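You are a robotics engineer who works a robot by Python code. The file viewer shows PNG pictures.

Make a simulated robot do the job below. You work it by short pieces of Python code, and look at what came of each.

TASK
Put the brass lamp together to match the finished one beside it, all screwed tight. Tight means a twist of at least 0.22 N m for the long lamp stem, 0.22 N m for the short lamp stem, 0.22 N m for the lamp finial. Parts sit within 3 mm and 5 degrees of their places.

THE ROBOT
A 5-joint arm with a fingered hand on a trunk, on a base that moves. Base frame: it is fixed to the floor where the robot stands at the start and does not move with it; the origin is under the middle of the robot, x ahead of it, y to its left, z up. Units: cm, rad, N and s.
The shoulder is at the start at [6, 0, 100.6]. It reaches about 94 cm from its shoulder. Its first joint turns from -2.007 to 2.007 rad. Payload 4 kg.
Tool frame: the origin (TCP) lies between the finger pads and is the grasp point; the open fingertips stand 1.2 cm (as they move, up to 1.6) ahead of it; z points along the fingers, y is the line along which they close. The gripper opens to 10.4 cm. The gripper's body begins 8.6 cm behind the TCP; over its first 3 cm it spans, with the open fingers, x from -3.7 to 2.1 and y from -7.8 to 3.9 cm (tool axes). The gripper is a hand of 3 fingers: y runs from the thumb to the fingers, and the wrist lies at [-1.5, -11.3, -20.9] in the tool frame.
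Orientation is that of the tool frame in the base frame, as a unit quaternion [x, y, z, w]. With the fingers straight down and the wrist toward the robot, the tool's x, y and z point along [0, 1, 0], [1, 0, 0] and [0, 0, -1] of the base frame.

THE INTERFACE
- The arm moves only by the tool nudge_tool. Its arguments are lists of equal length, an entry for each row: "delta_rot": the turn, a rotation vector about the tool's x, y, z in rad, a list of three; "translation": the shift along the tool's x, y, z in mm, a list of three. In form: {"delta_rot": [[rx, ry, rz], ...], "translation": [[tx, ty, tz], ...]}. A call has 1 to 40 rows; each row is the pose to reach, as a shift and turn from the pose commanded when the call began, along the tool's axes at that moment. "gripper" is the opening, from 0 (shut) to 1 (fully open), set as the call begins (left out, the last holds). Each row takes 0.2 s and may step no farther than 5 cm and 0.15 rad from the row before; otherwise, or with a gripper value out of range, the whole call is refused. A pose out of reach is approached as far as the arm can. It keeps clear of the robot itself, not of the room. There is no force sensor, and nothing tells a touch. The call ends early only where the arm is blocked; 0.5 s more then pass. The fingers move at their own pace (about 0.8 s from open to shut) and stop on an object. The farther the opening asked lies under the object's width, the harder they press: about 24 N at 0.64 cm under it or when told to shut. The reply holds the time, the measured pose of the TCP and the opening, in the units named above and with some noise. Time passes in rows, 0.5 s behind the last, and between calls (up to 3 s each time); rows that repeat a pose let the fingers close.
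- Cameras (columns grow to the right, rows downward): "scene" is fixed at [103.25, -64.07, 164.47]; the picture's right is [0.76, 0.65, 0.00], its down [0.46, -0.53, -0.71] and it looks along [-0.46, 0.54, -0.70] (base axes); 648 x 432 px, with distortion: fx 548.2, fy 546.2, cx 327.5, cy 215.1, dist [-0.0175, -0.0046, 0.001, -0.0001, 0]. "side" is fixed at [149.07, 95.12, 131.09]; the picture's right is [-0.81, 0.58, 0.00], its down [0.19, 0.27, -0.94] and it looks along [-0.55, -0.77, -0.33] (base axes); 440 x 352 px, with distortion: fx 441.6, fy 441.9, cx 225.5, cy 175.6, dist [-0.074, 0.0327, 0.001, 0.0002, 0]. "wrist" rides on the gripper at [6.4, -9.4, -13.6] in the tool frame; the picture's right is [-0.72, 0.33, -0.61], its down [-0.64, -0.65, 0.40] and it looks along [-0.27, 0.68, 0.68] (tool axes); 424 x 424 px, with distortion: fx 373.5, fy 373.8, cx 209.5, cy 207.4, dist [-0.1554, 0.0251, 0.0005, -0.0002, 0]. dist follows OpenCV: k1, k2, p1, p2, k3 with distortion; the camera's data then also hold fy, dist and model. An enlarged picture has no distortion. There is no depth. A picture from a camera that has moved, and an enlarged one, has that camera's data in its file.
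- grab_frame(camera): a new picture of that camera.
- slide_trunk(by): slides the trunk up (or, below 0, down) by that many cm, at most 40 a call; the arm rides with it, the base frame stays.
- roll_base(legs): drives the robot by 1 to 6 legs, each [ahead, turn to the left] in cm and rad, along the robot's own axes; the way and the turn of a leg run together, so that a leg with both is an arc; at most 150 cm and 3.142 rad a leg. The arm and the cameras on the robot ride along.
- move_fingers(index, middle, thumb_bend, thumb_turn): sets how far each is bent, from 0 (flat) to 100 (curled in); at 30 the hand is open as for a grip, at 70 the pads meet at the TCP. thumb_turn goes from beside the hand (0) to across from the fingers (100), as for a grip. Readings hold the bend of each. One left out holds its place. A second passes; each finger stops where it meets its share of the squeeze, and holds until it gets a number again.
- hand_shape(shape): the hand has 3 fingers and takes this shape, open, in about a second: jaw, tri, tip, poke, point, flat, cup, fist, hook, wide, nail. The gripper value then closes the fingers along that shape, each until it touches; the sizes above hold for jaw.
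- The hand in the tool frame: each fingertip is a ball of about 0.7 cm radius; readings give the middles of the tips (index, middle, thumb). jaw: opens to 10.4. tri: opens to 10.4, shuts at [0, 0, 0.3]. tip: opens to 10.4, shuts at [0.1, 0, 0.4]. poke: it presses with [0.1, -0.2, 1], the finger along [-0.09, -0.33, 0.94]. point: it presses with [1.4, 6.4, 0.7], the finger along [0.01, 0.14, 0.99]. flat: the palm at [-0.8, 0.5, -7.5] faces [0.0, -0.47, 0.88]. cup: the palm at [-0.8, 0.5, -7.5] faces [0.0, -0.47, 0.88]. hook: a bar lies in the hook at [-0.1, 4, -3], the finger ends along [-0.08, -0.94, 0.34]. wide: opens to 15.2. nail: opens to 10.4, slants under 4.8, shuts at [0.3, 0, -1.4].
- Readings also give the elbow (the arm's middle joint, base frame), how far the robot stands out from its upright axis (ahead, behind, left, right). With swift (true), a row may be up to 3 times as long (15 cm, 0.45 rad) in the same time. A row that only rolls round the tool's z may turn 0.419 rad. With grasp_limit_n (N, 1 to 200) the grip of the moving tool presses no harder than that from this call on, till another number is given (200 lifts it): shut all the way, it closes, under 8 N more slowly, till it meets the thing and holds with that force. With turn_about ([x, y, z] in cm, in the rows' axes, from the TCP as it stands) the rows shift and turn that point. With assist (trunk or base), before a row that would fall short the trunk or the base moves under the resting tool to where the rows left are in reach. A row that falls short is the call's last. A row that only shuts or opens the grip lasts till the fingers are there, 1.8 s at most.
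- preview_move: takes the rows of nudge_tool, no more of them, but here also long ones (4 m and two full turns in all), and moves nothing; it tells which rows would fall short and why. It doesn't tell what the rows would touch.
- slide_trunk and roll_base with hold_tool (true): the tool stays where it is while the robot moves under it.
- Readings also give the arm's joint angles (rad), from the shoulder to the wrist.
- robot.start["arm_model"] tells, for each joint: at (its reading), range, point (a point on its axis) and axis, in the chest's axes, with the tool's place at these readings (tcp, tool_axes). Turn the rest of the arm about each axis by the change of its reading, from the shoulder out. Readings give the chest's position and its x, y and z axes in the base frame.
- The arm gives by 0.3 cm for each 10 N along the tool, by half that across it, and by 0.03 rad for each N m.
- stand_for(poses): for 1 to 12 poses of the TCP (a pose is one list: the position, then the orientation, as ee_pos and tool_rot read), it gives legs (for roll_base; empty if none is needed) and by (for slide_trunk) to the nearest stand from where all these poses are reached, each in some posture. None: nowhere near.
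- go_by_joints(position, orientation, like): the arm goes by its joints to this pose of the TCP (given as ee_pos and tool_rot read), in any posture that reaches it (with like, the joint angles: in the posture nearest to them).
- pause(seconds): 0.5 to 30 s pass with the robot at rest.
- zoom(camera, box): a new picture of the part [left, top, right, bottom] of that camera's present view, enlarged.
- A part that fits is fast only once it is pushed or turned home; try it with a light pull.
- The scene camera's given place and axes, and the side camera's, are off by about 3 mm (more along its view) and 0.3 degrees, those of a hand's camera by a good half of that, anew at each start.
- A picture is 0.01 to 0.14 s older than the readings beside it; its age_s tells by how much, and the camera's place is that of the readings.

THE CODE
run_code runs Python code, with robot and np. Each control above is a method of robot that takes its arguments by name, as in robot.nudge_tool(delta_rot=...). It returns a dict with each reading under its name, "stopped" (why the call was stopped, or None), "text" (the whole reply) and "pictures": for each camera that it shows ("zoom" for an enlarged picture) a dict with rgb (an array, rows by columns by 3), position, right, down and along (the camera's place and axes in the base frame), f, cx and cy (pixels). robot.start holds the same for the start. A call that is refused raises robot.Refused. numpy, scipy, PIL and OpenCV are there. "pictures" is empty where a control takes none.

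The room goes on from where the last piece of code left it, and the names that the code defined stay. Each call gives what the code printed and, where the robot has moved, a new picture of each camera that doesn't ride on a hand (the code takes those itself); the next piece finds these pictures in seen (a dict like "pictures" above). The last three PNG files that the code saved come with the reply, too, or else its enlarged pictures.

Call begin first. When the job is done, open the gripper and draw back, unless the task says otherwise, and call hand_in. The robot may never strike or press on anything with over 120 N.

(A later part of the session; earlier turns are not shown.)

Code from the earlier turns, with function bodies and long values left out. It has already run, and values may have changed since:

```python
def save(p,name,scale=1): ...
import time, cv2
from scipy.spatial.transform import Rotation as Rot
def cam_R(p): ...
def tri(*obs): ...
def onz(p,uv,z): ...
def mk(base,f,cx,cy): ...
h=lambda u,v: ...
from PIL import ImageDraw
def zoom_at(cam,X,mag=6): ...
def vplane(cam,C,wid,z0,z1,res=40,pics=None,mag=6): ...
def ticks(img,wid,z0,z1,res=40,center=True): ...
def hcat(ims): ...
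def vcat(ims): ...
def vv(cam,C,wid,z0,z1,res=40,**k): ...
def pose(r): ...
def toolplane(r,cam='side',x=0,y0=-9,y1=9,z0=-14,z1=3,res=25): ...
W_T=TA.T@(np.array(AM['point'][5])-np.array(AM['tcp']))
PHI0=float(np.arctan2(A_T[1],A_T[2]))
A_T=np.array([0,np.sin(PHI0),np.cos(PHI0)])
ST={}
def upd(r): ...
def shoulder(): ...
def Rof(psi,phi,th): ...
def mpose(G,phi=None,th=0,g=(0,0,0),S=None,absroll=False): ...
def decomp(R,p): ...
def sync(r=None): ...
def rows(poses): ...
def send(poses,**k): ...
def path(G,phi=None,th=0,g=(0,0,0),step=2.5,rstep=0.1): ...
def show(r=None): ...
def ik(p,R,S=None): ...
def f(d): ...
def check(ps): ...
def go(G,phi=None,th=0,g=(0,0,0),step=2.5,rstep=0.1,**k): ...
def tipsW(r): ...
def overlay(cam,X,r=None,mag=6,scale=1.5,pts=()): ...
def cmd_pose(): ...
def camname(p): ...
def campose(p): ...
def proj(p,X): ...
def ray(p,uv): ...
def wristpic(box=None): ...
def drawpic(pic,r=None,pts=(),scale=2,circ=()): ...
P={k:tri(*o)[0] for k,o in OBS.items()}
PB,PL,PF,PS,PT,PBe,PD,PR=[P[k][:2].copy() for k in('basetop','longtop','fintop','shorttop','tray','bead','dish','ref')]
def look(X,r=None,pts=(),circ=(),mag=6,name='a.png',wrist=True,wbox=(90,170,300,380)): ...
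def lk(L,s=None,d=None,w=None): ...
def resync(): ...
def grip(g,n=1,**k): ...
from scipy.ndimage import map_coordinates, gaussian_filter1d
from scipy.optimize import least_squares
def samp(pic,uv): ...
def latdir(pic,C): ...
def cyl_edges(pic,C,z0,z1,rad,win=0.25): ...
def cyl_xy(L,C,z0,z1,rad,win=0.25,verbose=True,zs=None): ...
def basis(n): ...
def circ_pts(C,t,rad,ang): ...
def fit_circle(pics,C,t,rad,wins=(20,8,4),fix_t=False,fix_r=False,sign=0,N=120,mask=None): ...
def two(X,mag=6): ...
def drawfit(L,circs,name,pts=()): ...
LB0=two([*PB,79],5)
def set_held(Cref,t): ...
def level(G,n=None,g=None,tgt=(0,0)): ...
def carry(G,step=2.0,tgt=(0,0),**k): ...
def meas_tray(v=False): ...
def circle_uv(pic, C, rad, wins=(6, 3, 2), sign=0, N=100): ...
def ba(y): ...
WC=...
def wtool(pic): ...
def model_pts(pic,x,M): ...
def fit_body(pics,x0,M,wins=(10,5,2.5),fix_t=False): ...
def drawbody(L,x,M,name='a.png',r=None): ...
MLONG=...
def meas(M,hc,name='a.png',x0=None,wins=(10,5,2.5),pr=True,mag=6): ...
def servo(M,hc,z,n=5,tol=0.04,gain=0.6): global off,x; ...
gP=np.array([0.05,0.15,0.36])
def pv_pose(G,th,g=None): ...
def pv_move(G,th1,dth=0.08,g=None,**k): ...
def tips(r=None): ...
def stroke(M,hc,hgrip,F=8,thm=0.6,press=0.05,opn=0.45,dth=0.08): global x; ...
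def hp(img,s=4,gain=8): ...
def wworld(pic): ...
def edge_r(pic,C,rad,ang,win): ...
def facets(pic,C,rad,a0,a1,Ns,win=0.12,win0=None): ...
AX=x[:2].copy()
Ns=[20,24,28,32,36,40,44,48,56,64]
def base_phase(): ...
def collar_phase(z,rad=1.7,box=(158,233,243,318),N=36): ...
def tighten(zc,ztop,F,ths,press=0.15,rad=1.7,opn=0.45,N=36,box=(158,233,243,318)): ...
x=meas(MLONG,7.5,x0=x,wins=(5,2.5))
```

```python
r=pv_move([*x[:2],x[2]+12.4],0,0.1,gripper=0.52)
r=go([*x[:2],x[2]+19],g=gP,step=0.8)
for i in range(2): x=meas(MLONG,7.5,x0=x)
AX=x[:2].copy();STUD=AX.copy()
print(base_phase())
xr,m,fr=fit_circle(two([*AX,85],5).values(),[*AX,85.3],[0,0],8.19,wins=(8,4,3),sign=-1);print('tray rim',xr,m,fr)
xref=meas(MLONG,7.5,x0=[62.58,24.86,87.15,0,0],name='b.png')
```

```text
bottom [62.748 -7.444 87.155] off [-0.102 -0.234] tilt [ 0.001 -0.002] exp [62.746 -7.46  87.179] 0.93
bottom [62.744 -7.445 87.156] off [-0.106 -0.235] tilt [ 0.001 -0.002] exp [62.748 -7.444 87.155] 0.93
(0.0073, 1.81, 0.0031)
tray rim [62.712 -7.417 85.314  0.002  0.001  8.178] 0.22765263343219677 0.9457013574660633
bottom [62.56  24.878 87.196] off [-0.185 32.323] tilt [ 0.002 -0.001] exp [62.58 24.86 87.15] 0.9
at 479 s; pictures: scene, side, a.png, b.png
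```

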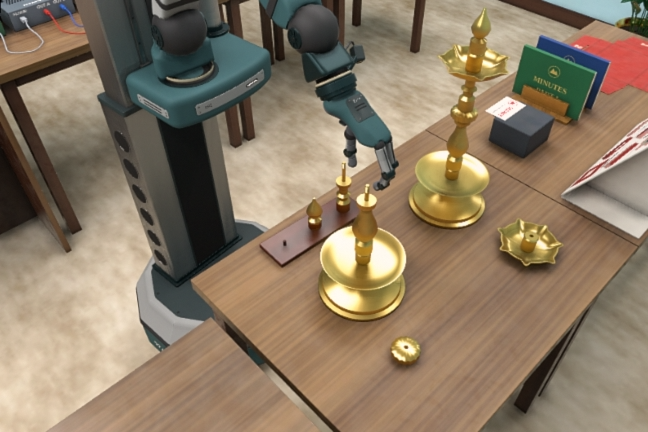

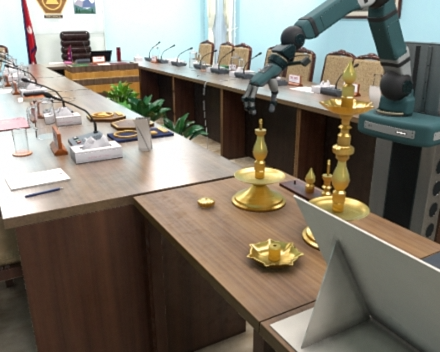

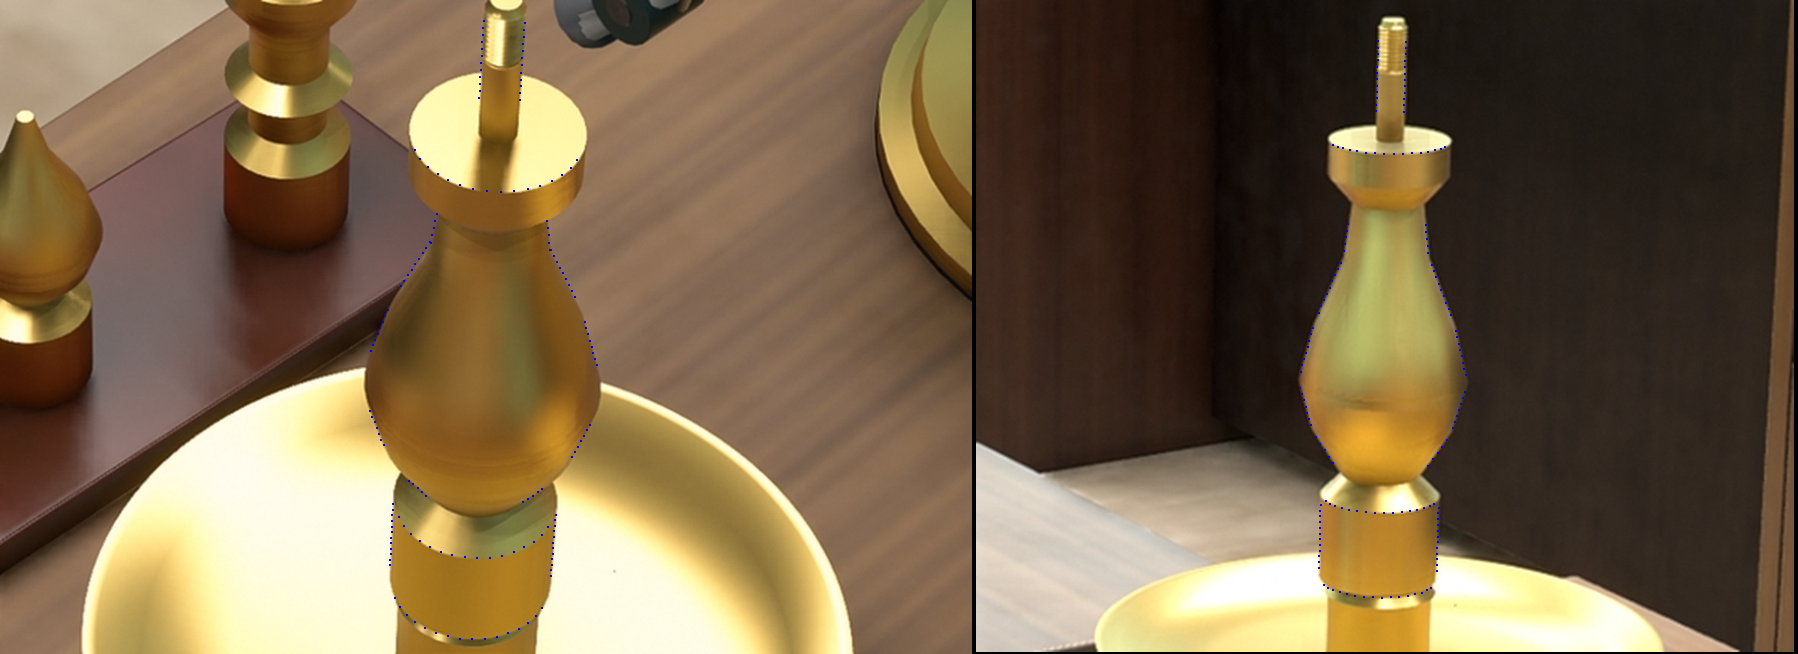

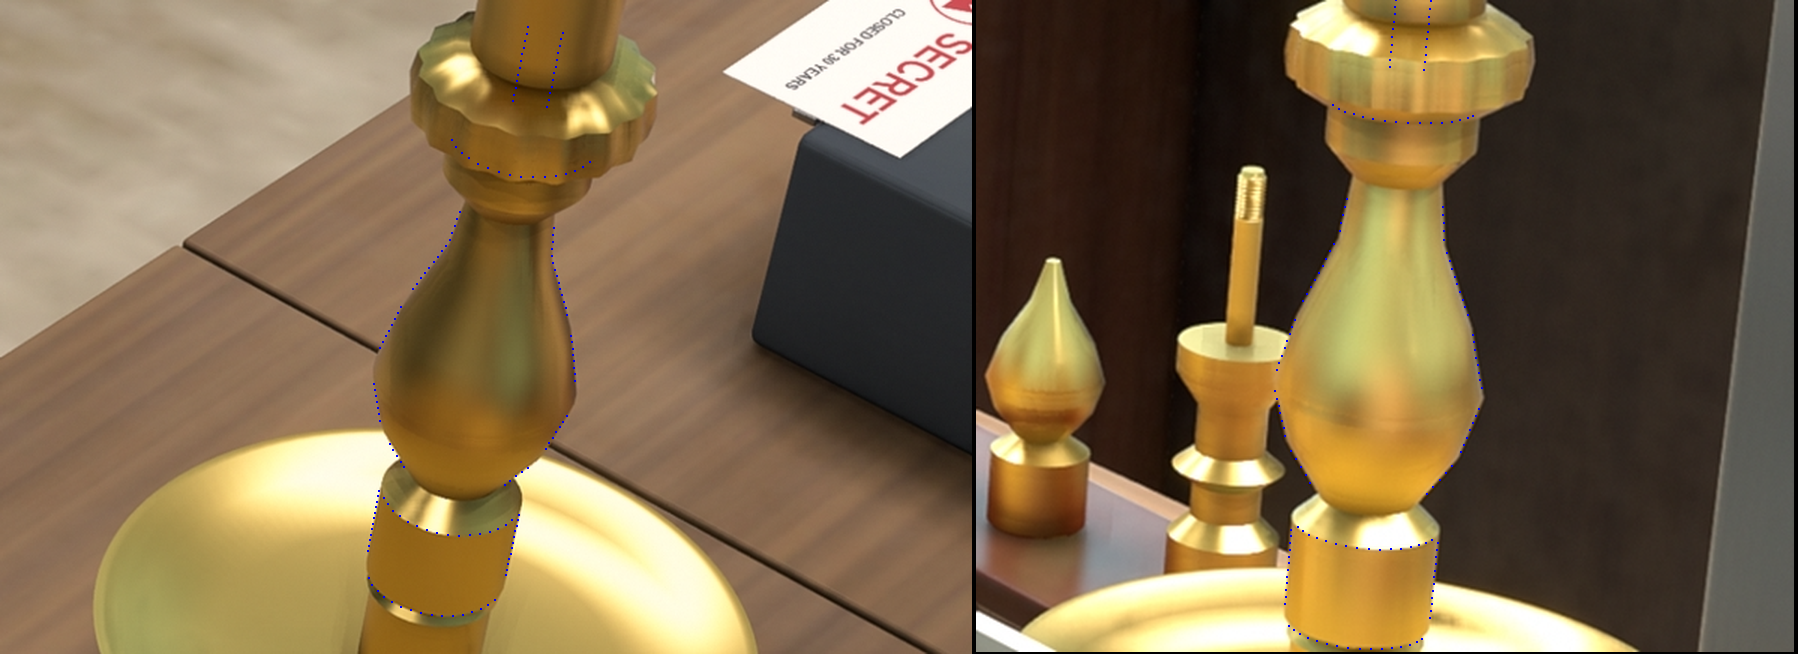

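```python
def track(ref,cur,box):
    a=cv2.cvtColor(ref['rgb'],cv2.COLOR_RGB2GRAY).astype(np.float32);b=cv2.cvtColor(cur['rgb'],cv2.COLOR_RGB2GRAY).astype(np.float32)
    t=a[box[1]:box[3],box[0]:box[2]];m=cv2.matchTemplate(b,t,cv2.TM_CCOEFF_NORMED);j,i=np.unravel_index(m.argmax(),m.shape)
    sp=lambda v:0.5*(v[0]-v[2])/(v[0]-2*v[1]+v[2])
    return np.array([i+sp(m[j,i-1:i+2])-box[0],j+sp(m[j-1:j+2,i])-box[1]]),m.max()
zc=x[2]+12.62
r=go([*AX,zc+0.3],g=gP,step=0.7,gripper=0.45);r=go([*AX,zc],g=gP,step=0.15)
Xp=[*AX,zc+6]
def pushtest(F,ds):
    grip(0,3,grasp_limit_n=min(F,6));grip(0,2,grasp_limit_n=F)
    ref=zoom_at('side',Xp);u,v=proj(ref,ST['p']+ST['R']@np.array([0,0.5,-9.3]))[0].astype(int);box=(u-45,v-40,u+45,v+30)
    sc=ref['f']/((np.array(Xp)-ref['position'])@ref['along'])*0.985
    for d in ds:
        r=go([*AX,zc-d],g=gP,step=0.1);s,q=track(ref,zoom_at('side',Xp),box)
        print('F',F,'cmd %.2f'%d,'moved %.3f'%(s[1]/sc),'lag %.3f'%(d-s[1]/sc),'lat %.2f'%(s[0]/sc),round(q,2),tips(r))
    r=grip(0.45,3) if False else r
    return ref,box,sc
grip(0.45,1);ref=zoom_at('side',Xp);u,v=proj(ref,ST['p']+ST['R']@np.array([0,0.5,-9.3]))[0].astype(int);box=(u-45,v-40,u+45,v+30)
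sc=ref['f']/((np.array(Xp)-ref['position'])@ref['along'])*0.985
for d in [.15,.3,.45,.6]:
    r=go([*AX,zc-d],g=gP,step=0.1);s,q=track(ref,zoom_at('side',Xp),box);print('free cmd',d,'moved %.3f'%(s[1]/sc),round(q,2))
go([*AX,zc+0.3],g=gP,step=0.3);go([*AX,zc],g=gP,step=0.15)
ref,box,sc=pushtest(8,[.15,.3,.45,.6,.75])
go([*AX,zc-0.35],g=gP,step=0.2);grip(0.45,3)
im=drawpic(ref,scale=2);ImageDraw.Draw(im).rectangle([2*b for b in box],outline=(255,0,0));im.save('a.png')
```

```text
free cmd 0.15 moved 0.097 0.96
free cmd 0.3 moved 0.256 0.91
free cmd 0.45 moved 0.457 0.89
free cmd 0.6 moved 0.565 0.89
F 8 cmd 0.15 moved 0.053 lag 0.097 lat 0.01 0.98 [[0.89, 2.2, 0.41], [-0.87, 2.31, 0.4], [0.03, -1.95, 0.28]]
F 8 cmd 0.30 moved 0.059 lag 0.241 lat 0.02 0.98 [[0.89, 2.2, 0.41], [-0.87, 2.31, 0.4], [0.03, -1.95, 0.28]]
F 8 cmd 0.45 moved 0.106 lag 0.344 lat 0.03 0.95 [[0.89, 2.2, 0.41], [-0.89, 2.26, 0.24], [0.03, -1.95, 0.28]]
F 8 cmd 0.60 moved 0.171 lag 0.429 lat 0.03 0.94 [[0.89, 2.2, 0.41], [-0.89, 2.26, 0.24], [0.03, -1.95, 0.28]]
F 8 cmd 0.75 moved 0.295 lag 0.455 lat 0.02 0.92 [[0.89, 2.2, 0.41], [-0.87, 2.2, 0.24], [0.03, -1.95, 0.28]]
at 494 s; pictures: scene, side, a.png
```

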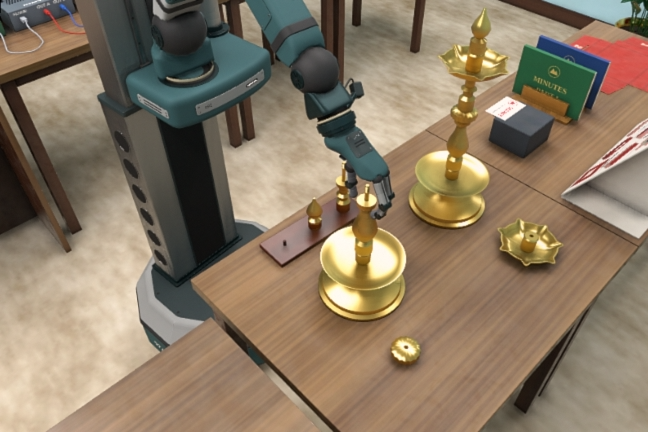

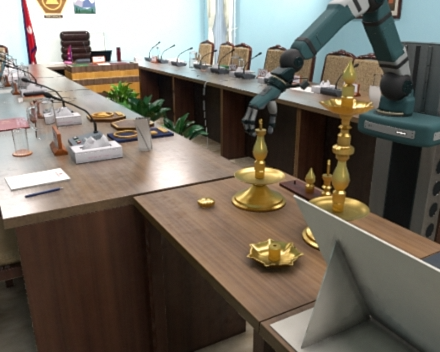

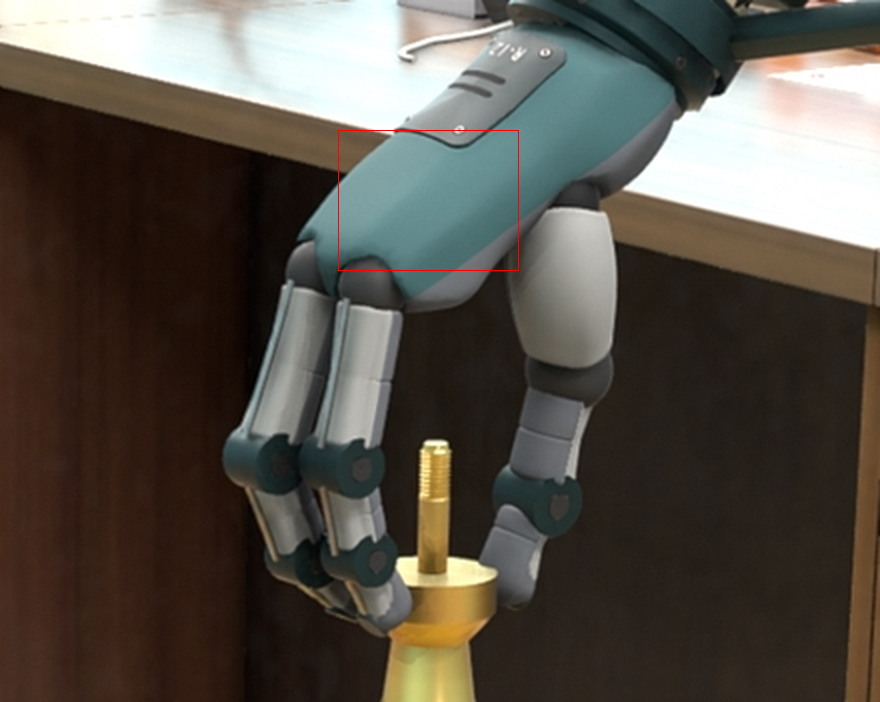

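```python
p_old=ST['p'].copy();R_old=ST['R'].copy();resync();print('drift',ST['p']-p_old,Rot.from_matrix(ST['R']@R_old.T).as_rotvec())
gP=np.array([0.12,0.12,0.36])
def tighten(zc,ztop,F,ths,press=0.1,rad=1.7,opn=0.45,N=36,box=(158,233,243,318),part=True):
    cp=(lambda:collar_phase(ztop,rad,box,N)) if part is True else part
    grip(opn,2);pv_move([*AX,zc],ths[0],0.12)
    b=base_phase();c,yaw=cp();print('open  yaw %.1f'%yaw,'base',b[1],'part',c)
    grip(0,3,grasp_limit_n=6);grip(0,2,grasp_limit_n=F)
    for th in ths:
        r=pv_move([*AX,zc-press],th,0.04)
        b=base_phase();c,yaw=cp();t=np.array(r['fingertips'])
        print('th %.2f yaw %.1f'%(th,yaw),'base',b[1],'part',c,'dq6 %.3f'%(r['joint angles'][6]-th),'dp',np.round(np.array(r['ee_pos'])-ST['p'],2),tips(r))
        if abs(t[2,0])>0.45 or abs(t[0,1]-t[1,1])>0.42: print('grip shifting, stop');break
    r=grip(0,1,grasp_limit_n=3);r=grip(opn,3);b=base_phase();c,yaw=cp();print('open  yaw %.1f'%yaw,'base',b[1],'part',c,'dq6 %.3f'%(r['joint angles'][6]-th))
tighten(x[2]+12.5,x[2]+12.9,12,np.arange(-0.32,0.33,0.08))
x=meas(MLONG,7.5,x0=x,wins=(5,2.5))
```

```text
resync [62.391 -7.453 99.52 ] [-0.011  0.043 -0.06 ] [-0.156  0.646 -0.002  0.001]
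drift [-0.198  0.019 -0.267] [-0. -0.  0.]
open  yaw 6.8 base 1.8 part (0.0026, 2.45, 0.0012)
th -0.32 yaw 6.8 base 1.8 part (0.0024, 2.58, 0.0015) dq6 0.001 dp [ 0.03 -0.01 -0.03] [[0.92, 2.16, 0.41], [-0.85, 2.01, 0.41], [0.0, -2.13, 0.31]]
th -0.24 yaw 2.9 base 1.79 part (0.0027, 2.51, 0.0015) dq6 0.001 dp [ 0.05  0.01 -0.04] [[0.91, 2.04, 0.35], [-0.85, 2.01, 0.41], [-0.1, -2.21, 0.33]]
th -0.16 yaw -1.1 base 1.79 part (0.0027, 2.09, 0.0015) dq6 -0.002 dp [ 0.06  0.03 -0.05] [[0.8, 1.99, 0.28], [-0.85, 2.01, 0.41], [-0.32, -2.18, 0.34]]
th -0.08 yaw -5.0 base 1.8 part (0.0026, 1.96, 0.0016) dq6 -0.004 dp [ 0.02 -0.   -0.04] [[0.92, 1.99, 0.31], [-0.85, 2.01, 0.41], [-0.32, -2.18, 0.34]]
th 0.00 yaw -9.0 base 1.8 part (0.0022, 1.51, 0.0016) dq6 -0.009 dp [ 0.02  0.03 -0.04] [[0.92, 1.99, 0.31], [-0.85, 2.01, 0.41], [-0.12, -2.03, 0.33]]
th 0.08 yaw -12.9 base 1.8 part (0.0023, 1.84, 0.0018) dq6 -0.005 dp [0.05 0.07 0.  ] [[0.92, 1.89, 0.36], [-0.85, 2.01, 0.41], [-0.12, -2.03, 0.33]]
th 0.16 yaw -16.8 base 1.8 part (0.0025, 1.76, 0.0018) dq6 -0.006 dp [0.1  0.08 0.03] [[0.9, 1.97, 0.36], [-0.85, 2.01, 0.41], [-0.12, -2.03, 0.33]]
th 0.24 yaw -20.7 base 1.78 part (0.0023, 1.34, 0.0018) dq6 -0.008 dp [ 0.08  0.08 -0.  ] [[0.9, 1.97, 0.36], [-0.85, 2.01, 0.41], [-0.04, -2.14, 0.16]]
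th 0.32 yaw -24.6 base 0.13 part (0.0024, -0.12, 0.0018) dq6 -0.008 dp [0.11 0.07 0.04] [[0.9, 1.9, 0.37], [-0.9, 1.97, 0.32], [0.37, -2.18, 0.13]]
open  yaw -24.6 base -0.41 part (0.0025, -0.12, 0.0012) dq6 -0.002
bottom [62.703 -7.643 87.161] off [-0.042 -0.198] tilt [ 0.    -0.002] exp [62.744 -7.445 87.156] 0.92
at 510 s; pictures: scene, side, a.png
```

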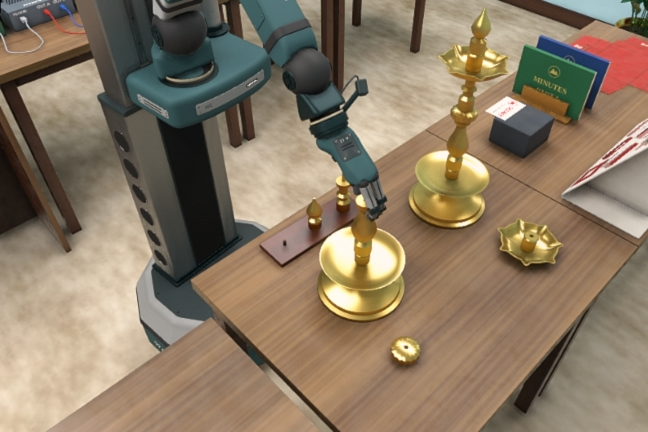

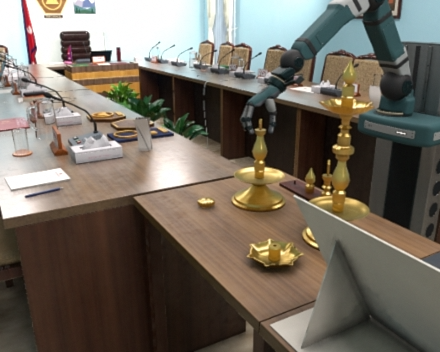

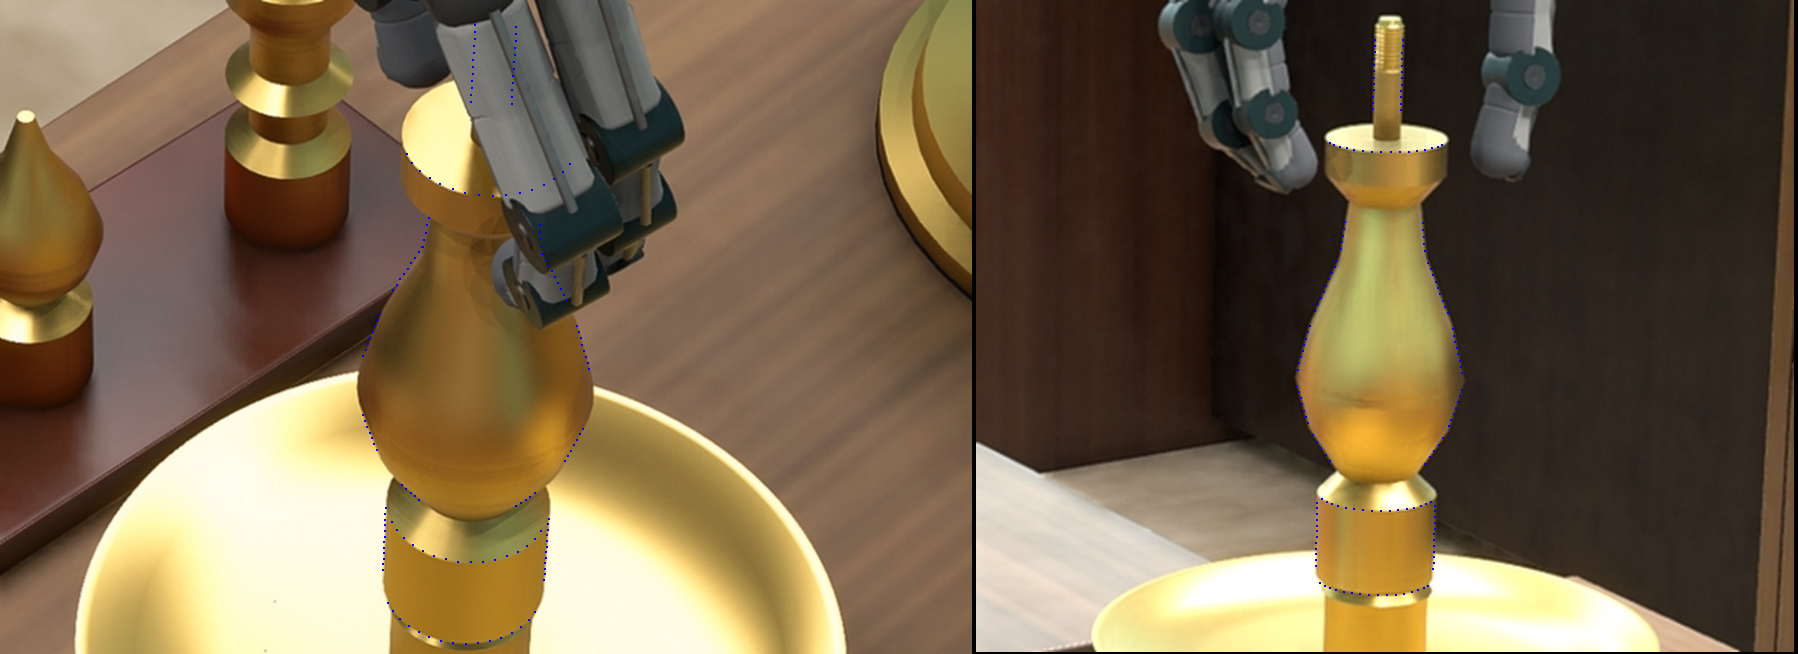

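```python
def cam_rot(a,b):
    """rotation (world rotvec) of the wrist camera from picture a to b, from far background"""
    ga=cv2.cvtColor(a['rgb'],cv2.COLOR_RGB2GRAY);gb=cv2.cvtColor(b['rgb'],cv2.COLOR_RGB2GRAY)
    m=np.zeros(ga.shape,np.uint8);m[6:-6,6:-6]=255
    cv2.fillPoly(m,[np.array([[175,200],[235,140],[310,105],[424,130],[424,424],[130,424],[130,300]])],0)
    pts=cv2.goodFeaturesToTrack(ga,300,0.004,6,mask=m)[:,0]
    keep=[]
    for q in pts:
        o,d=ray(a,q)
        if d[2]<-0.02:
            X=o+d*(76.1-o[2])/d[2]
            if X[0]<104 and X[0]>33: continue
        keep.append(q)
    p0=np.array(keep,np.float32)
    p1,st,er=cv2.calcOpticalFlowPyrLK(ga,gb,p0,None,winSize=(17,17),maxLevel=2,criteria=(3,50,1e-3));ok=st[:,0]==1
    A=np.array([ray(a,q)[1] for q in p0[ok]]);B=np.array([ray(a,q)[1] for q in p1[ok]])
    so=least_squares(lambda y:(Rot.from_rotvec(y).apply(B)-A).ravel(),np.zeros(3),loss='cauchy',f_scale=0.0004)
    return so.x,int(ok.sum()),float(np.median(np.abs(so.fun)))
def twist_test(zc,F,ths,press=0.0,opn=0.45,cp=None,poser=None,stop=True):
    mv=poser or (lambda z,th,d:pv_move([*AX,z],th,d))
    grip(opn,2);free=[]
    mv(zc,ths[0]-0.08,0.12)
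    for th in ths:
        r=mv(zc-press*(th>ths[0]),th,0.04);free.append((wworld(wristpic()),r))
    mv(zc,ths[0]-0.08,0.12);out=[]
    for i,th in enumerate(ths):
        r=mv(zc-press*(th>ths[0]),th,0.04)
        if i==0:
            if cp: print('before: base',base_phase()[1],'part',cp())
            grip(0,3,grasp_limit_n=min(F,6));r=grip(0,2,grasp_limit_n=F)
        w=wworld(wristpic());rv,n,e=cam_rot(free[i][0],w);t=np.array(r['fingertips']);out.append(rv)
        print('th %.2f'%th,'give mrad',np.round(rv*1e3,1),'-> twist %.2f Nm'%(rv[2]/0.03),'n',n,'dq6 %.3f'%(r['joint angles'][6]-free[i][1]['joint angles'][6]),'base',base_phase()[1],'part',cp() if cp else None,tips(r))
        if stop and (t[2,0]>0.2 or abs(t[0,1]-t[1,1])>0.5): print('grip shifting, stop');break
    grip(0,1,grasp_limit_n=3);r=grip(opn,3);rv,n,e=cam_rot(free[i][0],wworld(wristpic()))
    print('released: give',np.round(rv*1e3,1),'base',base_phase()[1],'part',cp() if cp else None)
    return np.array(out)
AX=x[:2].copy();STUD=AX.copy();resync()
cpL=lambda:collar_phase(x[2]+12.9)[0][:2]
o=twist_test(x[2]+12.45,16,np.arange(-0.48,0.01,0.08),cp=cpL)
x=meas(MLONG,7.5,x0=x,wins=(5,2.5))
```

```text
resync [62.571 -7.6   99.87 ] [-0.051  0.07  -0.06 ] [-0.175  0.671  0.32  -0.   ]
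before: base -0.44 part (0.001, -2.18)
th -0.48 give mrad [1.1 3.1 1.1] -> twist 0.04 Nm n 77 dq6 0.000 base -0.43 part (0.0027, -0.0) [[0.89, 1.97, 0.32], [-0.9, 2.07, 0.4], [0.02, -2.08, 0.33]]
th -0.40 give mrad [-1.9 -0.   4.2] -> twist 0.14 Nm n 61 dq6 0.000 base -0.43 part (0.0025, -0.58) [[0.89, 1.97, 0.32], [-0.9, 2.07, 0.4], [-0.09, -2.01, 0.32]]
th -0.32 give mrad [-0.7 -2.7  3.1] -> twist 0.10 Nm n 69 dq6 0.000 base -0.43 part (0.0027, -0.58) [[0.88, 1.86, 0.43], [-0.9, 2.07, 0.4], [-0.18, -2.06, 0.24]]
th -0.24 give mrad [-2.3  5.7  7.2] -> twist 0.24 Nm n 86 dq6 -0.005 base -0.44 part (0.0027, -0.93) [[0.88, 1.86, 0.43], [-0.9, 2.07, 0.4], [-0.28, -2.07, 0.34]]
th -0.16 give mrad [-6.5  2.5 14.7] -> twist 0.49 Nm n 86 dq6 -0.012 base -0.44 part (0.0025, -1.6) [[0.79, 1.87, 0.39], [-0.9, 2.07, 0.4], [-0.4, -2.26, 0.31]]
th -0.08 give mrad [ 0.3 -0.4  1.9] -> twist 0.06 Nm n 98 dq6 0.000 base -0.44 part (0.0026, -1.08) [[0.82, 2.1, 0.36], [-0.9, 2.07, 0.4], [-0.29, -2.11, 0.23]]
th 0.00 give mrad [-4.3 -1.5  5.7] -> twist 0.19 Nm n 138 dq6 -0.007 base -0.45 part (0.0022, -1.4) [[0.82, 2.1, 0.36], [-0.9, 1.88, 0.32], [-0.2, -2.1, 0.25]]
released: give [-1.1 -0.7 -1.4] base -0.44 part (0.0024, -0.21)
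bottom [62.699 -7.641 87.156] off [-0.004  0.002] tilt [ 0.001 -0.001] exp [62.703 -7.643 87.161] 0.93
at 531 s; pictures: scene, side, a.png
```

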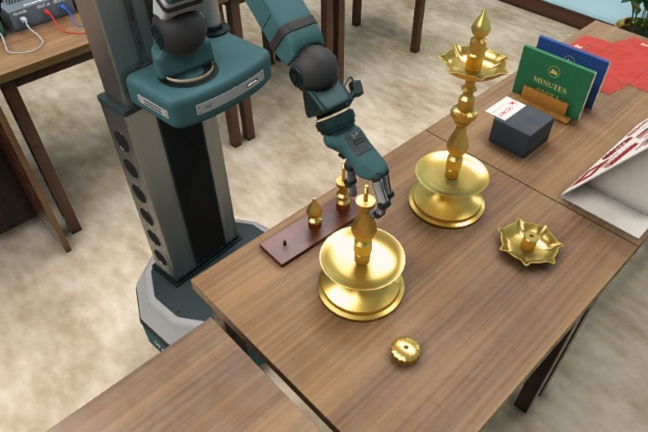

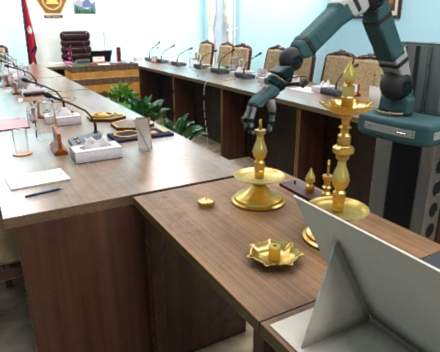

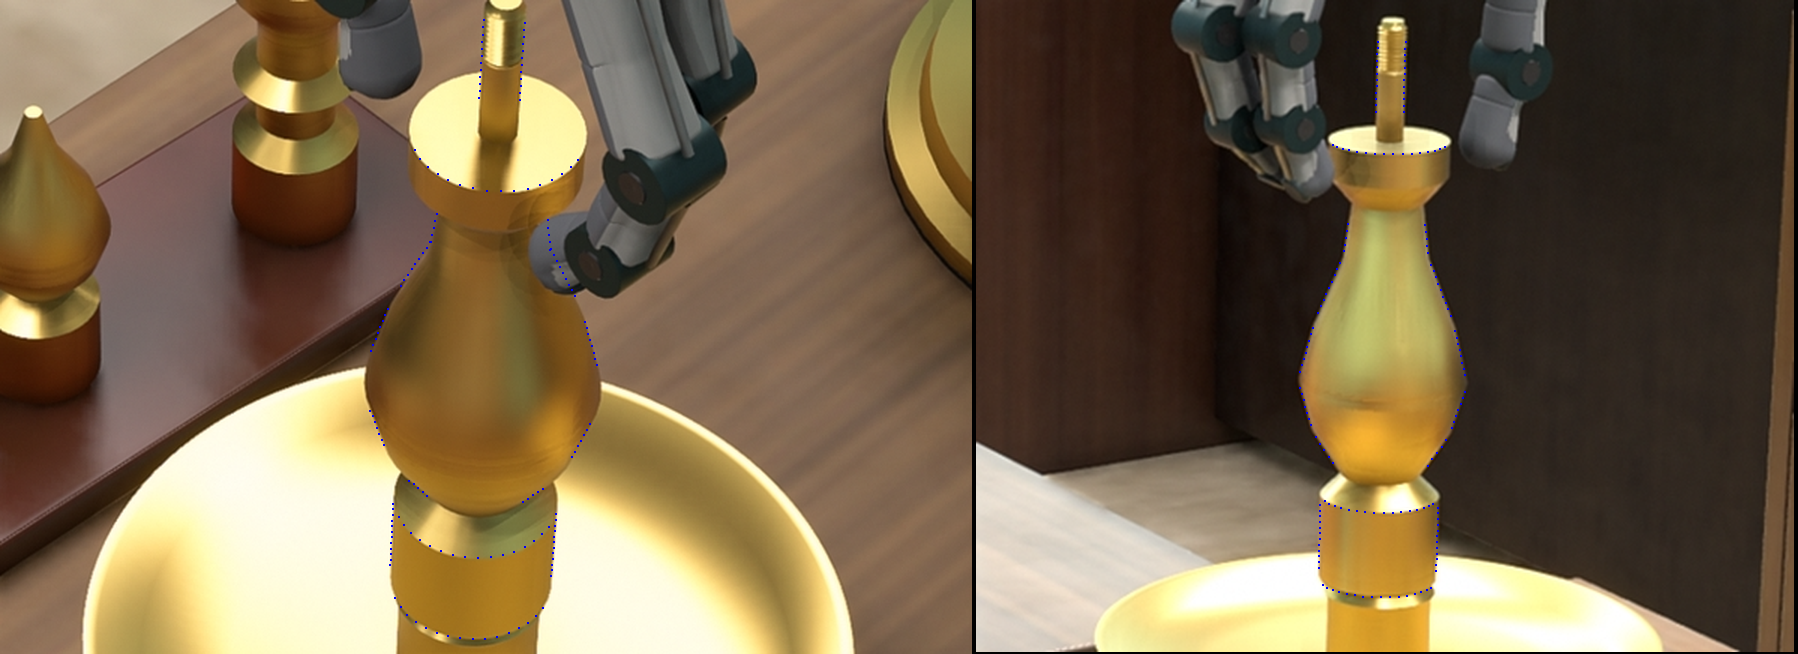

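```python
resync()
o=twist_test(x[2]+12.45,24,np.arange(-0.64,0.01,0.04),cp=cpL)
print('mean of last 8: %.2f Nm'%(o[-8:,2].mean()/0.03))
x=meas(MLONG,7.5,x0=x,wins=(5,2.5))
```

```text
resync [ 62.548  -7.691 100.001] [-0.128 -0.029  0.009] [-0.158  0.645  0.002 -0.001]
before: base -0.44 part (0.0079, 0.28)
th -0.64 give mrad [ 1.  -1.8 -1.6] -> twist -0.05 Nm n 77 dq6 0.002 base -0.44 part (0.0019, -0.03) [[0.88, 2.04, 0.45], [-0.93, 1.91, 0.39], [-0.01, -2.26, 0.27]]
th -0.60 give mrad [-2.8 -3.2  3.6] -> twist 0.12 Nm n 86 dq6 -0.002 base -0.45 part (0.0021, -0.23) [[0.99, 2.0, 0.41], [-0.98, 1.83, 0.27], [-0.04, -2.24, 0.28]]
th -0.56 give mrad [-0.9 -4.6  1. ] -> twist 0.03 Nm n 79 dq6 0.000 base -0.44 part (0.0024, 0.03) [[1.0, 1.88, 0.4], [-0.98, 1.83, 0.27], [-0.04, -2.24, 0.28]]
th -0.52 give mrad [-1.7 -1.   3.9] -> twist 0.13 Nm n 73 dq6 -0.002 base -0.45 part (0.0026, -0.09) [[1.0, 1.88, 0.4], [-0.98, 1.83, 0.27], [-0.18, -2.24, 0.25]]
th -0.48 give mrad [ 0.4 -5.8 -0.1] -> twist -0.00 Nm n 78 dq6 0.000 base -0.45 part (0.0024, -0.02) [[1.0, 1.88, 0.4], [-0.98, 1.83, 0.27], [-0.2, -2.09, 0.32]]
th -0.44 give mrad [-3.8  0.6  8.9] -> twist 0.30 Nm n 70 dq6 -0.005 base -0.45 part (0.0027, -0.89) [[0.92, 1.86, 0.39], [-0.98, 1.83, 0.27], [-0.21, -2.16, 0.29]]
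th -0.40 give mrad [-1.3 -1.3  5.2] -> twist 0.17 Nm n 63 dq6 -0.004 base -0.44 part (0.0025, -1.06) [[0.92, 1.86, 0.39], [-0.98, 1.83, 0.27], [-0.39, -2.14, 0.3]]
th -0.36 give mrad [-3.8  0.5 11.9] -> twist 0.40 Nm n 69 dq6 -0.007 base -0.42 part (0.0026, -1.31) [[0.87, 1.9, 0.42], [-0.98, 1.83, 0.27], [-0.39, -2.14, 0.3]]
th -0.32 give mrad [-2.8  3.8  8.8] -> twist 0.29 Nm n 80 dq6 -0.005 base -0.41 part (0.0025, -1.45) [[0.87, 1.9, 0.42], [-0.98, 1.83, 0.27], [-0.39, -2.14, 0.3]]
th -0.28 give mrad [-2.1 -0.7  8.9] -> twist 0.30 Nm n 65 dq6 -0.005 base -0.43 part (0.0026, -1.81) [[0.87, 1.9, 0.42], [-0.98, 1.83, 0.27], [-0.39, -2.14, 0.3]]
th -0.24 give mrad [-9.7 -0.2 17.5] -> twist 0.58 Nm n 77 dq6 -0.012 base -0.43 part (0.0023, -2.97) [[0.87, 1.9, 0.42], [-0.98, 1.83, 0.27], [-0.39, -2.14, 0.3]]
th -0.20 give mrad [-3.   2.  10.3] -> twist 0.34 Nm n 68 dq6 -0.007 base -0.43 part (0.0024, 4.99) [[0.87, 1.9, 0.42], [-0.98, 1.83, 0.27], [-0.26, -2.17, 0.33]]
th -0.16 give mrad [-4.7  2.5 11.5] -> twist 0.38 Nm n 91 dq6 -0.007 base -0.43 part (0.0023, 2.56) [[0.87, 1.9, 0.42], [-0.98, 1.83, 0.27], [-0.12, -2.16, 0.38]]
th -0.12 give mrad [-3.2  2.2  9.2] -> twist 0.31 Nm n 85 dq6 -0.009 base -0.43 part (0.0024, 1.72) [[0.87, 1.9, 0.42], [-0.98, 1.83, 0.27], [-0.11, -2.23, 0.3]]
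th -0.08 give mrad [-8.8  3.8 19.7] -> twist 0.66 Nm n 106 dq6 -0.019 base -0.44 part (0.0023, -0.07) [[0.87, 1.9, 0.42], [-0.98, 1.83, 0.27], [-0.11, -2.23, 0.3]]
th -0.04 give mrad [-4.4  0.9 12.5] -> twist 0.42 Nm n 109 dq6 -0.010 base -0.45 part (0.0024, -1.06) [[0.87, 1.9, 0.42], [-1.02, 1.86, 0.4], [-0.11, -2.23, 0.3]]
th 0.00 give mrad [-7.   0.2 13.2] -> twist 0.44 Nm n 149 dq6 -0.014 base -0.45 part (0.0026, -2.48) [[0.87, 1.9, 0.42], [-1.02, 1.86, 0.4], [-0.11, -2.23, 0.3]]
released: give [-0.1 -1.2 -3.3] base -0.45 part (0.0083, 2.93)
mean of last 8: 0.43 Nm
bottom [62.7   -7.641 87.158] off [-0.002  0.002] tilt [ 0.001 -0.001] exp [62.699 -7.641 87.156] 0.93
at 563 s; pictures: scene, side, a.png
```

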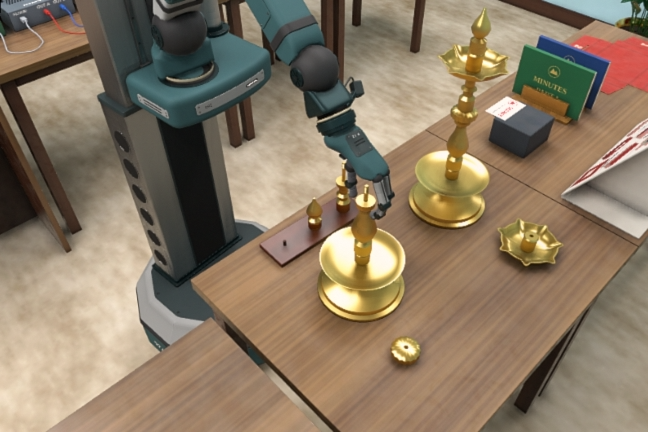

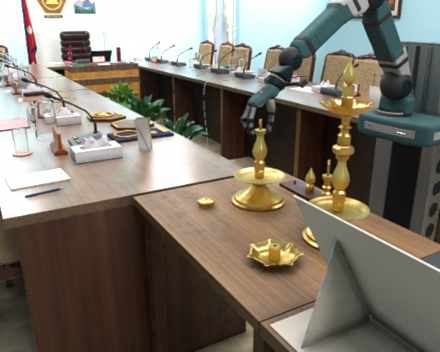

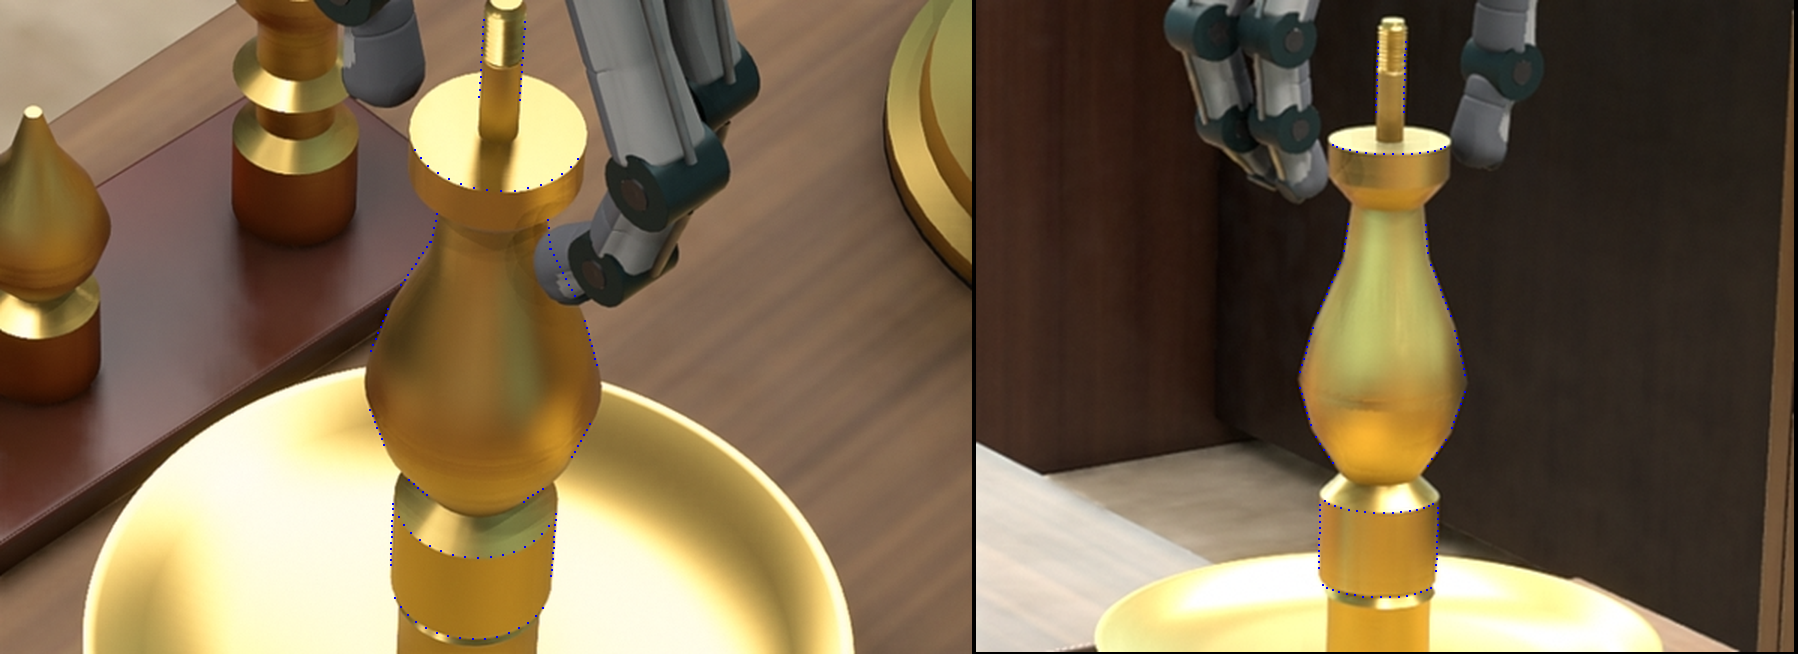

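```python
resync();r=go([*AX,110],g=gP,step=1.0);r=go([66,-18,110],step=1.5);show()
# spheres in the tool frame (centre, radius)
SPH=[((7.0,-10.7,-14.9),2.7),((3.5,-11,-17.5),1.6),(tuple(W_T),5.0),(tuple(W_T+5*A_T),4.3),(tuple(W_T+9*A_T),4.1),((-0.7,-3,-11),2.9),((-0.7,0,-9.3),2.6),((-0.5,2.5,-8),2.2),((0,-3.2,-6.5),2.0)]
def armsph(p,R,S=None):
    k=ik(p,R,S);S=shoulder() if S is None else S
    o=[(p+R@np.array(c),rad) for c,rad in SPH]
    for s in np.linspace(.1,1,10): o.append((k['w']+(k['el']-k['w'])*s,5.0+s))
    for s in np.linspace(.1,1,10): o.append((k['el']+(S-k['el'])*s,6.0))
    return o
ims=[]
for cam,sc in(('scene',1.5),('side',1.86)):
    pic=zoom_at(cam,ST['p']+ST['R']@np.array([0,-9,-15]),3.3);im=drawpic(pic,None,(),sc);d=ImageDraw.Draw(im)
    for c,rad in armsph(ST['p'],ST['R']):
        u,v=(proj(pic,c)[0]+.5)*sc-.5;q=rad*pic['f']/((c-pic['position'])@pic['along'])*sc;d.ellipse([u-q,v-q,u+q,v+q],outline=(255,0,0))
    ims.append(im)
hcat(ims).save('a.png')
hcat([vv('side',P['bead'],8,74,81,70),vv('side',[62.58,24.86],8,98,105,70)]).save('b.png')
```

```text
resync [ 62.664  -7.801 100.116] [-0.034  0.001 -0.196] [-0.164  0.646 -0.005  0.004]
t 568.0 ee [ 66.04 -18.06 109.87] err [ 0.04 -0.06 -0.13] roterr [0.002 0.004 0.004] toolz [-0.004  0.002 -1.   ] open 4.56 tips [[0.92, 3.13, 0.51], [-0.96, 3.08, 0.42], [0.02, -3.16, 0.32]] q [0.311, 0.445, 0.0, 1.48, 0.0, 0.576, 0.0] chest [-1.02, 0.12, 110.69]
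at 568 s; pictures: scene, side, a.png, b.png
```

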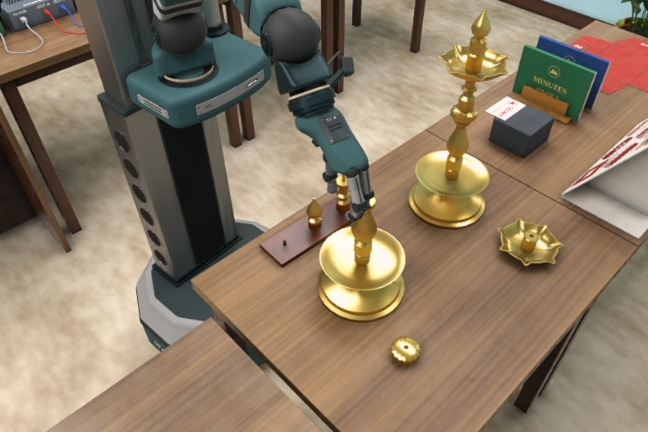

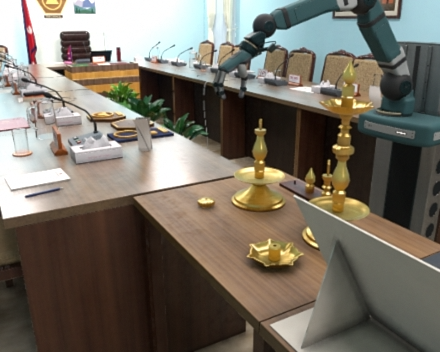

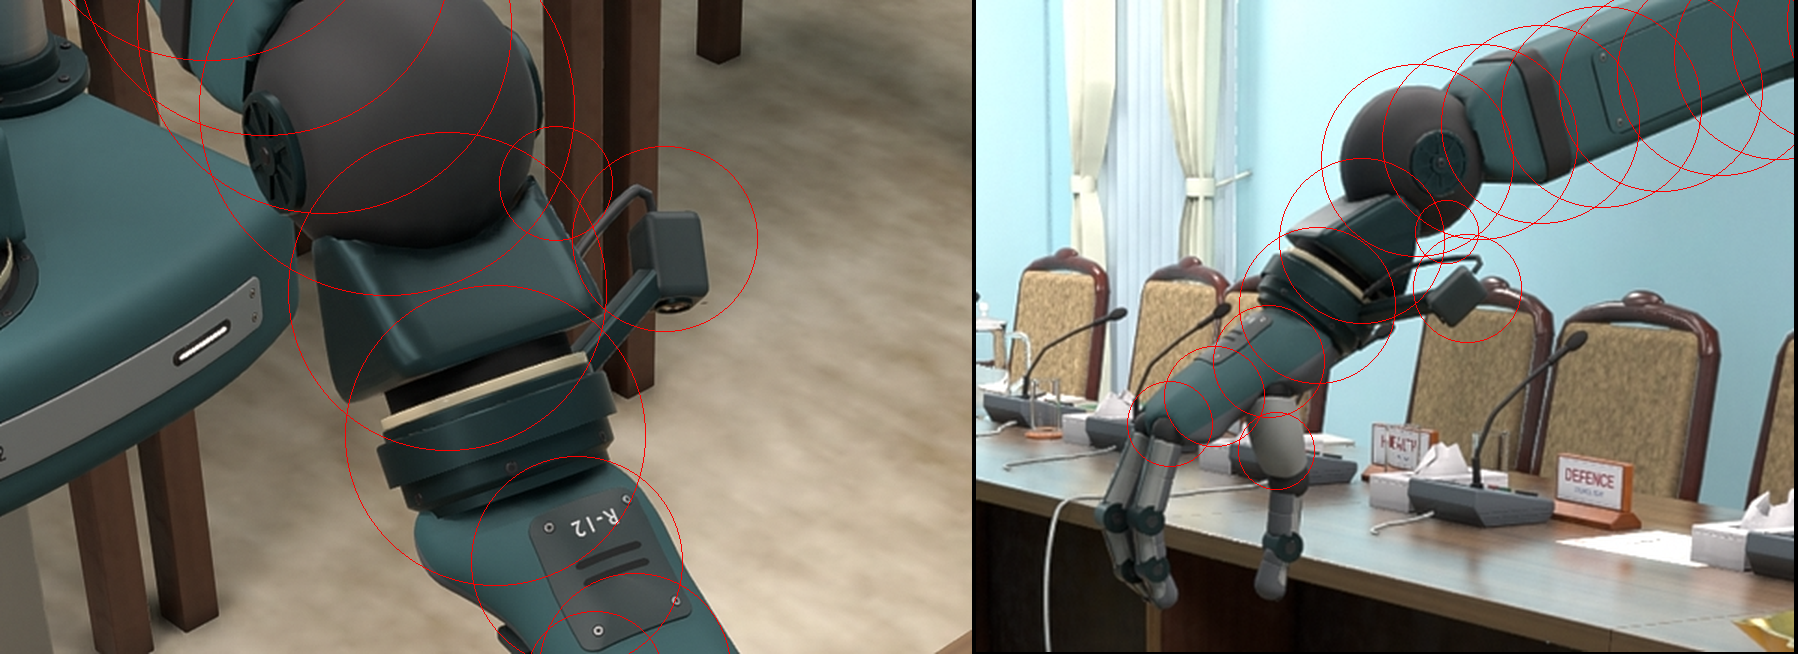

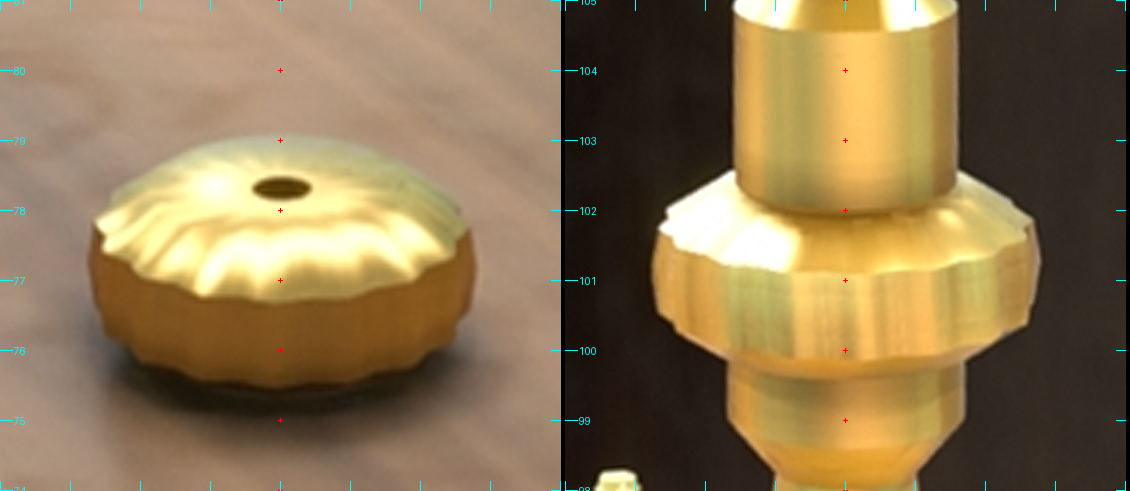

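```python
PR=np.array([62.57,24.86]);PBe=np.array([78.54,-14.566]);PD=np.array([83.62,23.856]);PS=np.array([46.266,6.581])
prof_low=[(76.1,8.8),(78,7.9),(81,3.5),(84,2),(84.2,6),(85.3,8.2),(85.4,1.7),(89.6,1.7),(93,2.4),(98,1.2),(99,1.7),(100,1.7)]
prof_long=prof_low+[(100.05,.4),(103.4,.4)]
prof_short=prof_low+[(100.5,2.8),(101.8,2.8),(102.3,1.7),(110.8,1.7),(110.85,.4),(115.9,.4)]
prof_full=prof_low+[(100.5,2.8),(101.8,2.8),(102.3,1.7),(110.6,1.7),(110.8,3.5),(113.3,7),(113.4,1.6),(117,1.6),(119.4,1.8),(123.3,.2)]
def dens(pr):
    pr=np.array(pr);return np.concatenate([np.linspace(a,b,max(2,int(np.linalg.norm(a-b)*3))) for a,b in zip(pr,pr[1:])])
def dist_prof(c,xy,pr):
    rr=np.hypot(*(c[:2]-xy));return np.min(np.hypot(np.maximum(rr-pr[:,1],0),c[2]-pr[:,0]))
OB={'new':[AX,dens(prof_long)],'ref':[PR,dens(prof_full)],'short':[PS,dens([(77,1.7),(85.9,1.7),(86,.4),(91,.4)])],'fin':[PF,dens([(77,1.8),(83,1.8),(86,.3)])]}
def clear(p,R,S=None,skip=()):
    k=ik(p,R,S)
    if k is None or not k['ok']: return None
    sp=armsph(p,R,S);o={}
    for nm,(xy,pr) in OB.items():
        if nm in skip: continue
        d=[dist_prof(c,xy,pr)-rad for c,rad in sp];o[nm]=(round(float(min(d)),1),int(np.argmin(d)))
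    return o
for by in [0,-10,-20,-30,-40]:
    for sz in [110,120]:
        S=np.array([9,by,sz+.6])
        print(by,sz,[ (th,(lambda c:c and c['new'])(clear(*mpose([*PBe,77.25],np.arctan2(np.tan(PHI0),np.cos(th)),th,[0,0,.36],S=S),S=S))) for th in(0,.3,.5,.7)])
print('dish');OB['new'][1]=dens(prof_short)
for bx,by in [(12,-10),(13,-15),(13,-20),(14,-15)]:
    S=np.array([bx,by,100.6]);print(bx,by,[(th,(lambda c:c and (c['new'],c['ref']))(clear(*mpose([*PD,79],np.arctan2(np.tan(PHI0),np.cos(th)),th,[0,0,.36],S=S),S=S))) for th in(0,.3,.5)])
OB['new'][1]=dens(prof_long)
```

```text
0 110 [(0, (-1.2, 9)), (0.3, (-0.9, 9)), (0.5, (-0.8, 9)), (0.7, (-0.5, 9))]
0 120 [(0, (-1.1, 9)), (0.3, (-0.8, 9)), (0.5, (-0.8, 9)), (0.7, (-0.5, 9))]
-10 110 [(0, (0.7, 9)), (0.3, (1.2, 9)), (0.5, (1.5, 9)), (0.7, (0.9, 4))]
-10 120 [(0, (0.8, 9)), (0.3, (1.3, 9)), (0.5, (1.5, 9)), (0.7, (0.9, 4))]
-20 110 [(0, (-0.3, 0)), (0.3, (1.1, 0)), (0.5, (1.6, 0)), (0.7, (1.6, 0))]
-20 120 [(0, (-0.3, 0)), (0.3, (1.1, 0)), (0.5, (1.6, 0)), (0.7, (1.6, 0))]
-30 110 [(0, (-0.5, 0)), (0.3, (0.8, 0)), (0.5, (1.4, 0)), (0.7, (1.7, 0))]
-30 120 [(0, (-0.5, 0)), (0.3, (0.8, 0)), (0.5, (1.4, 0)), (0.7, (1.7, 0))]
-40 110 [(0, (0.1, 0)), (0.3, (1.0, 0)), (0.5, (1.8, 0)), (0.7, (2.3, 0))]
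-40 120 [(0, (0.1, 0)), (0.3, (1.0, 0)), (0.5, (1.8, 0)), (0.7, (2.3, 0))]
dish
12 -10 [(0, ((10.6, 14), (3.1, 10))), (0.3, ((10.2, 13), (3.9, 10))), (0.5, ((9.8, 13), (4.4, 10)))]
13 -15 [(0, ((8.3, 14), (3.4, 0))), (0.3, ((7.8, 14), (4.9, 0))), (0.5, ((7.7, 13), (5.6, 0)))]
13 -20 [(0, None), (0.3, None), (0.5, ((5.5, 14), (5.5, 0)))]
14 -15 [(0, ((8.3, 14), (3.3, 0))), (0.3, ((7.9, 14), (4.9, 0))), (0.5, ((7.7, 13), (5.5, 0)))]
at 568 s; pictures: none, as the robot has not moved
```

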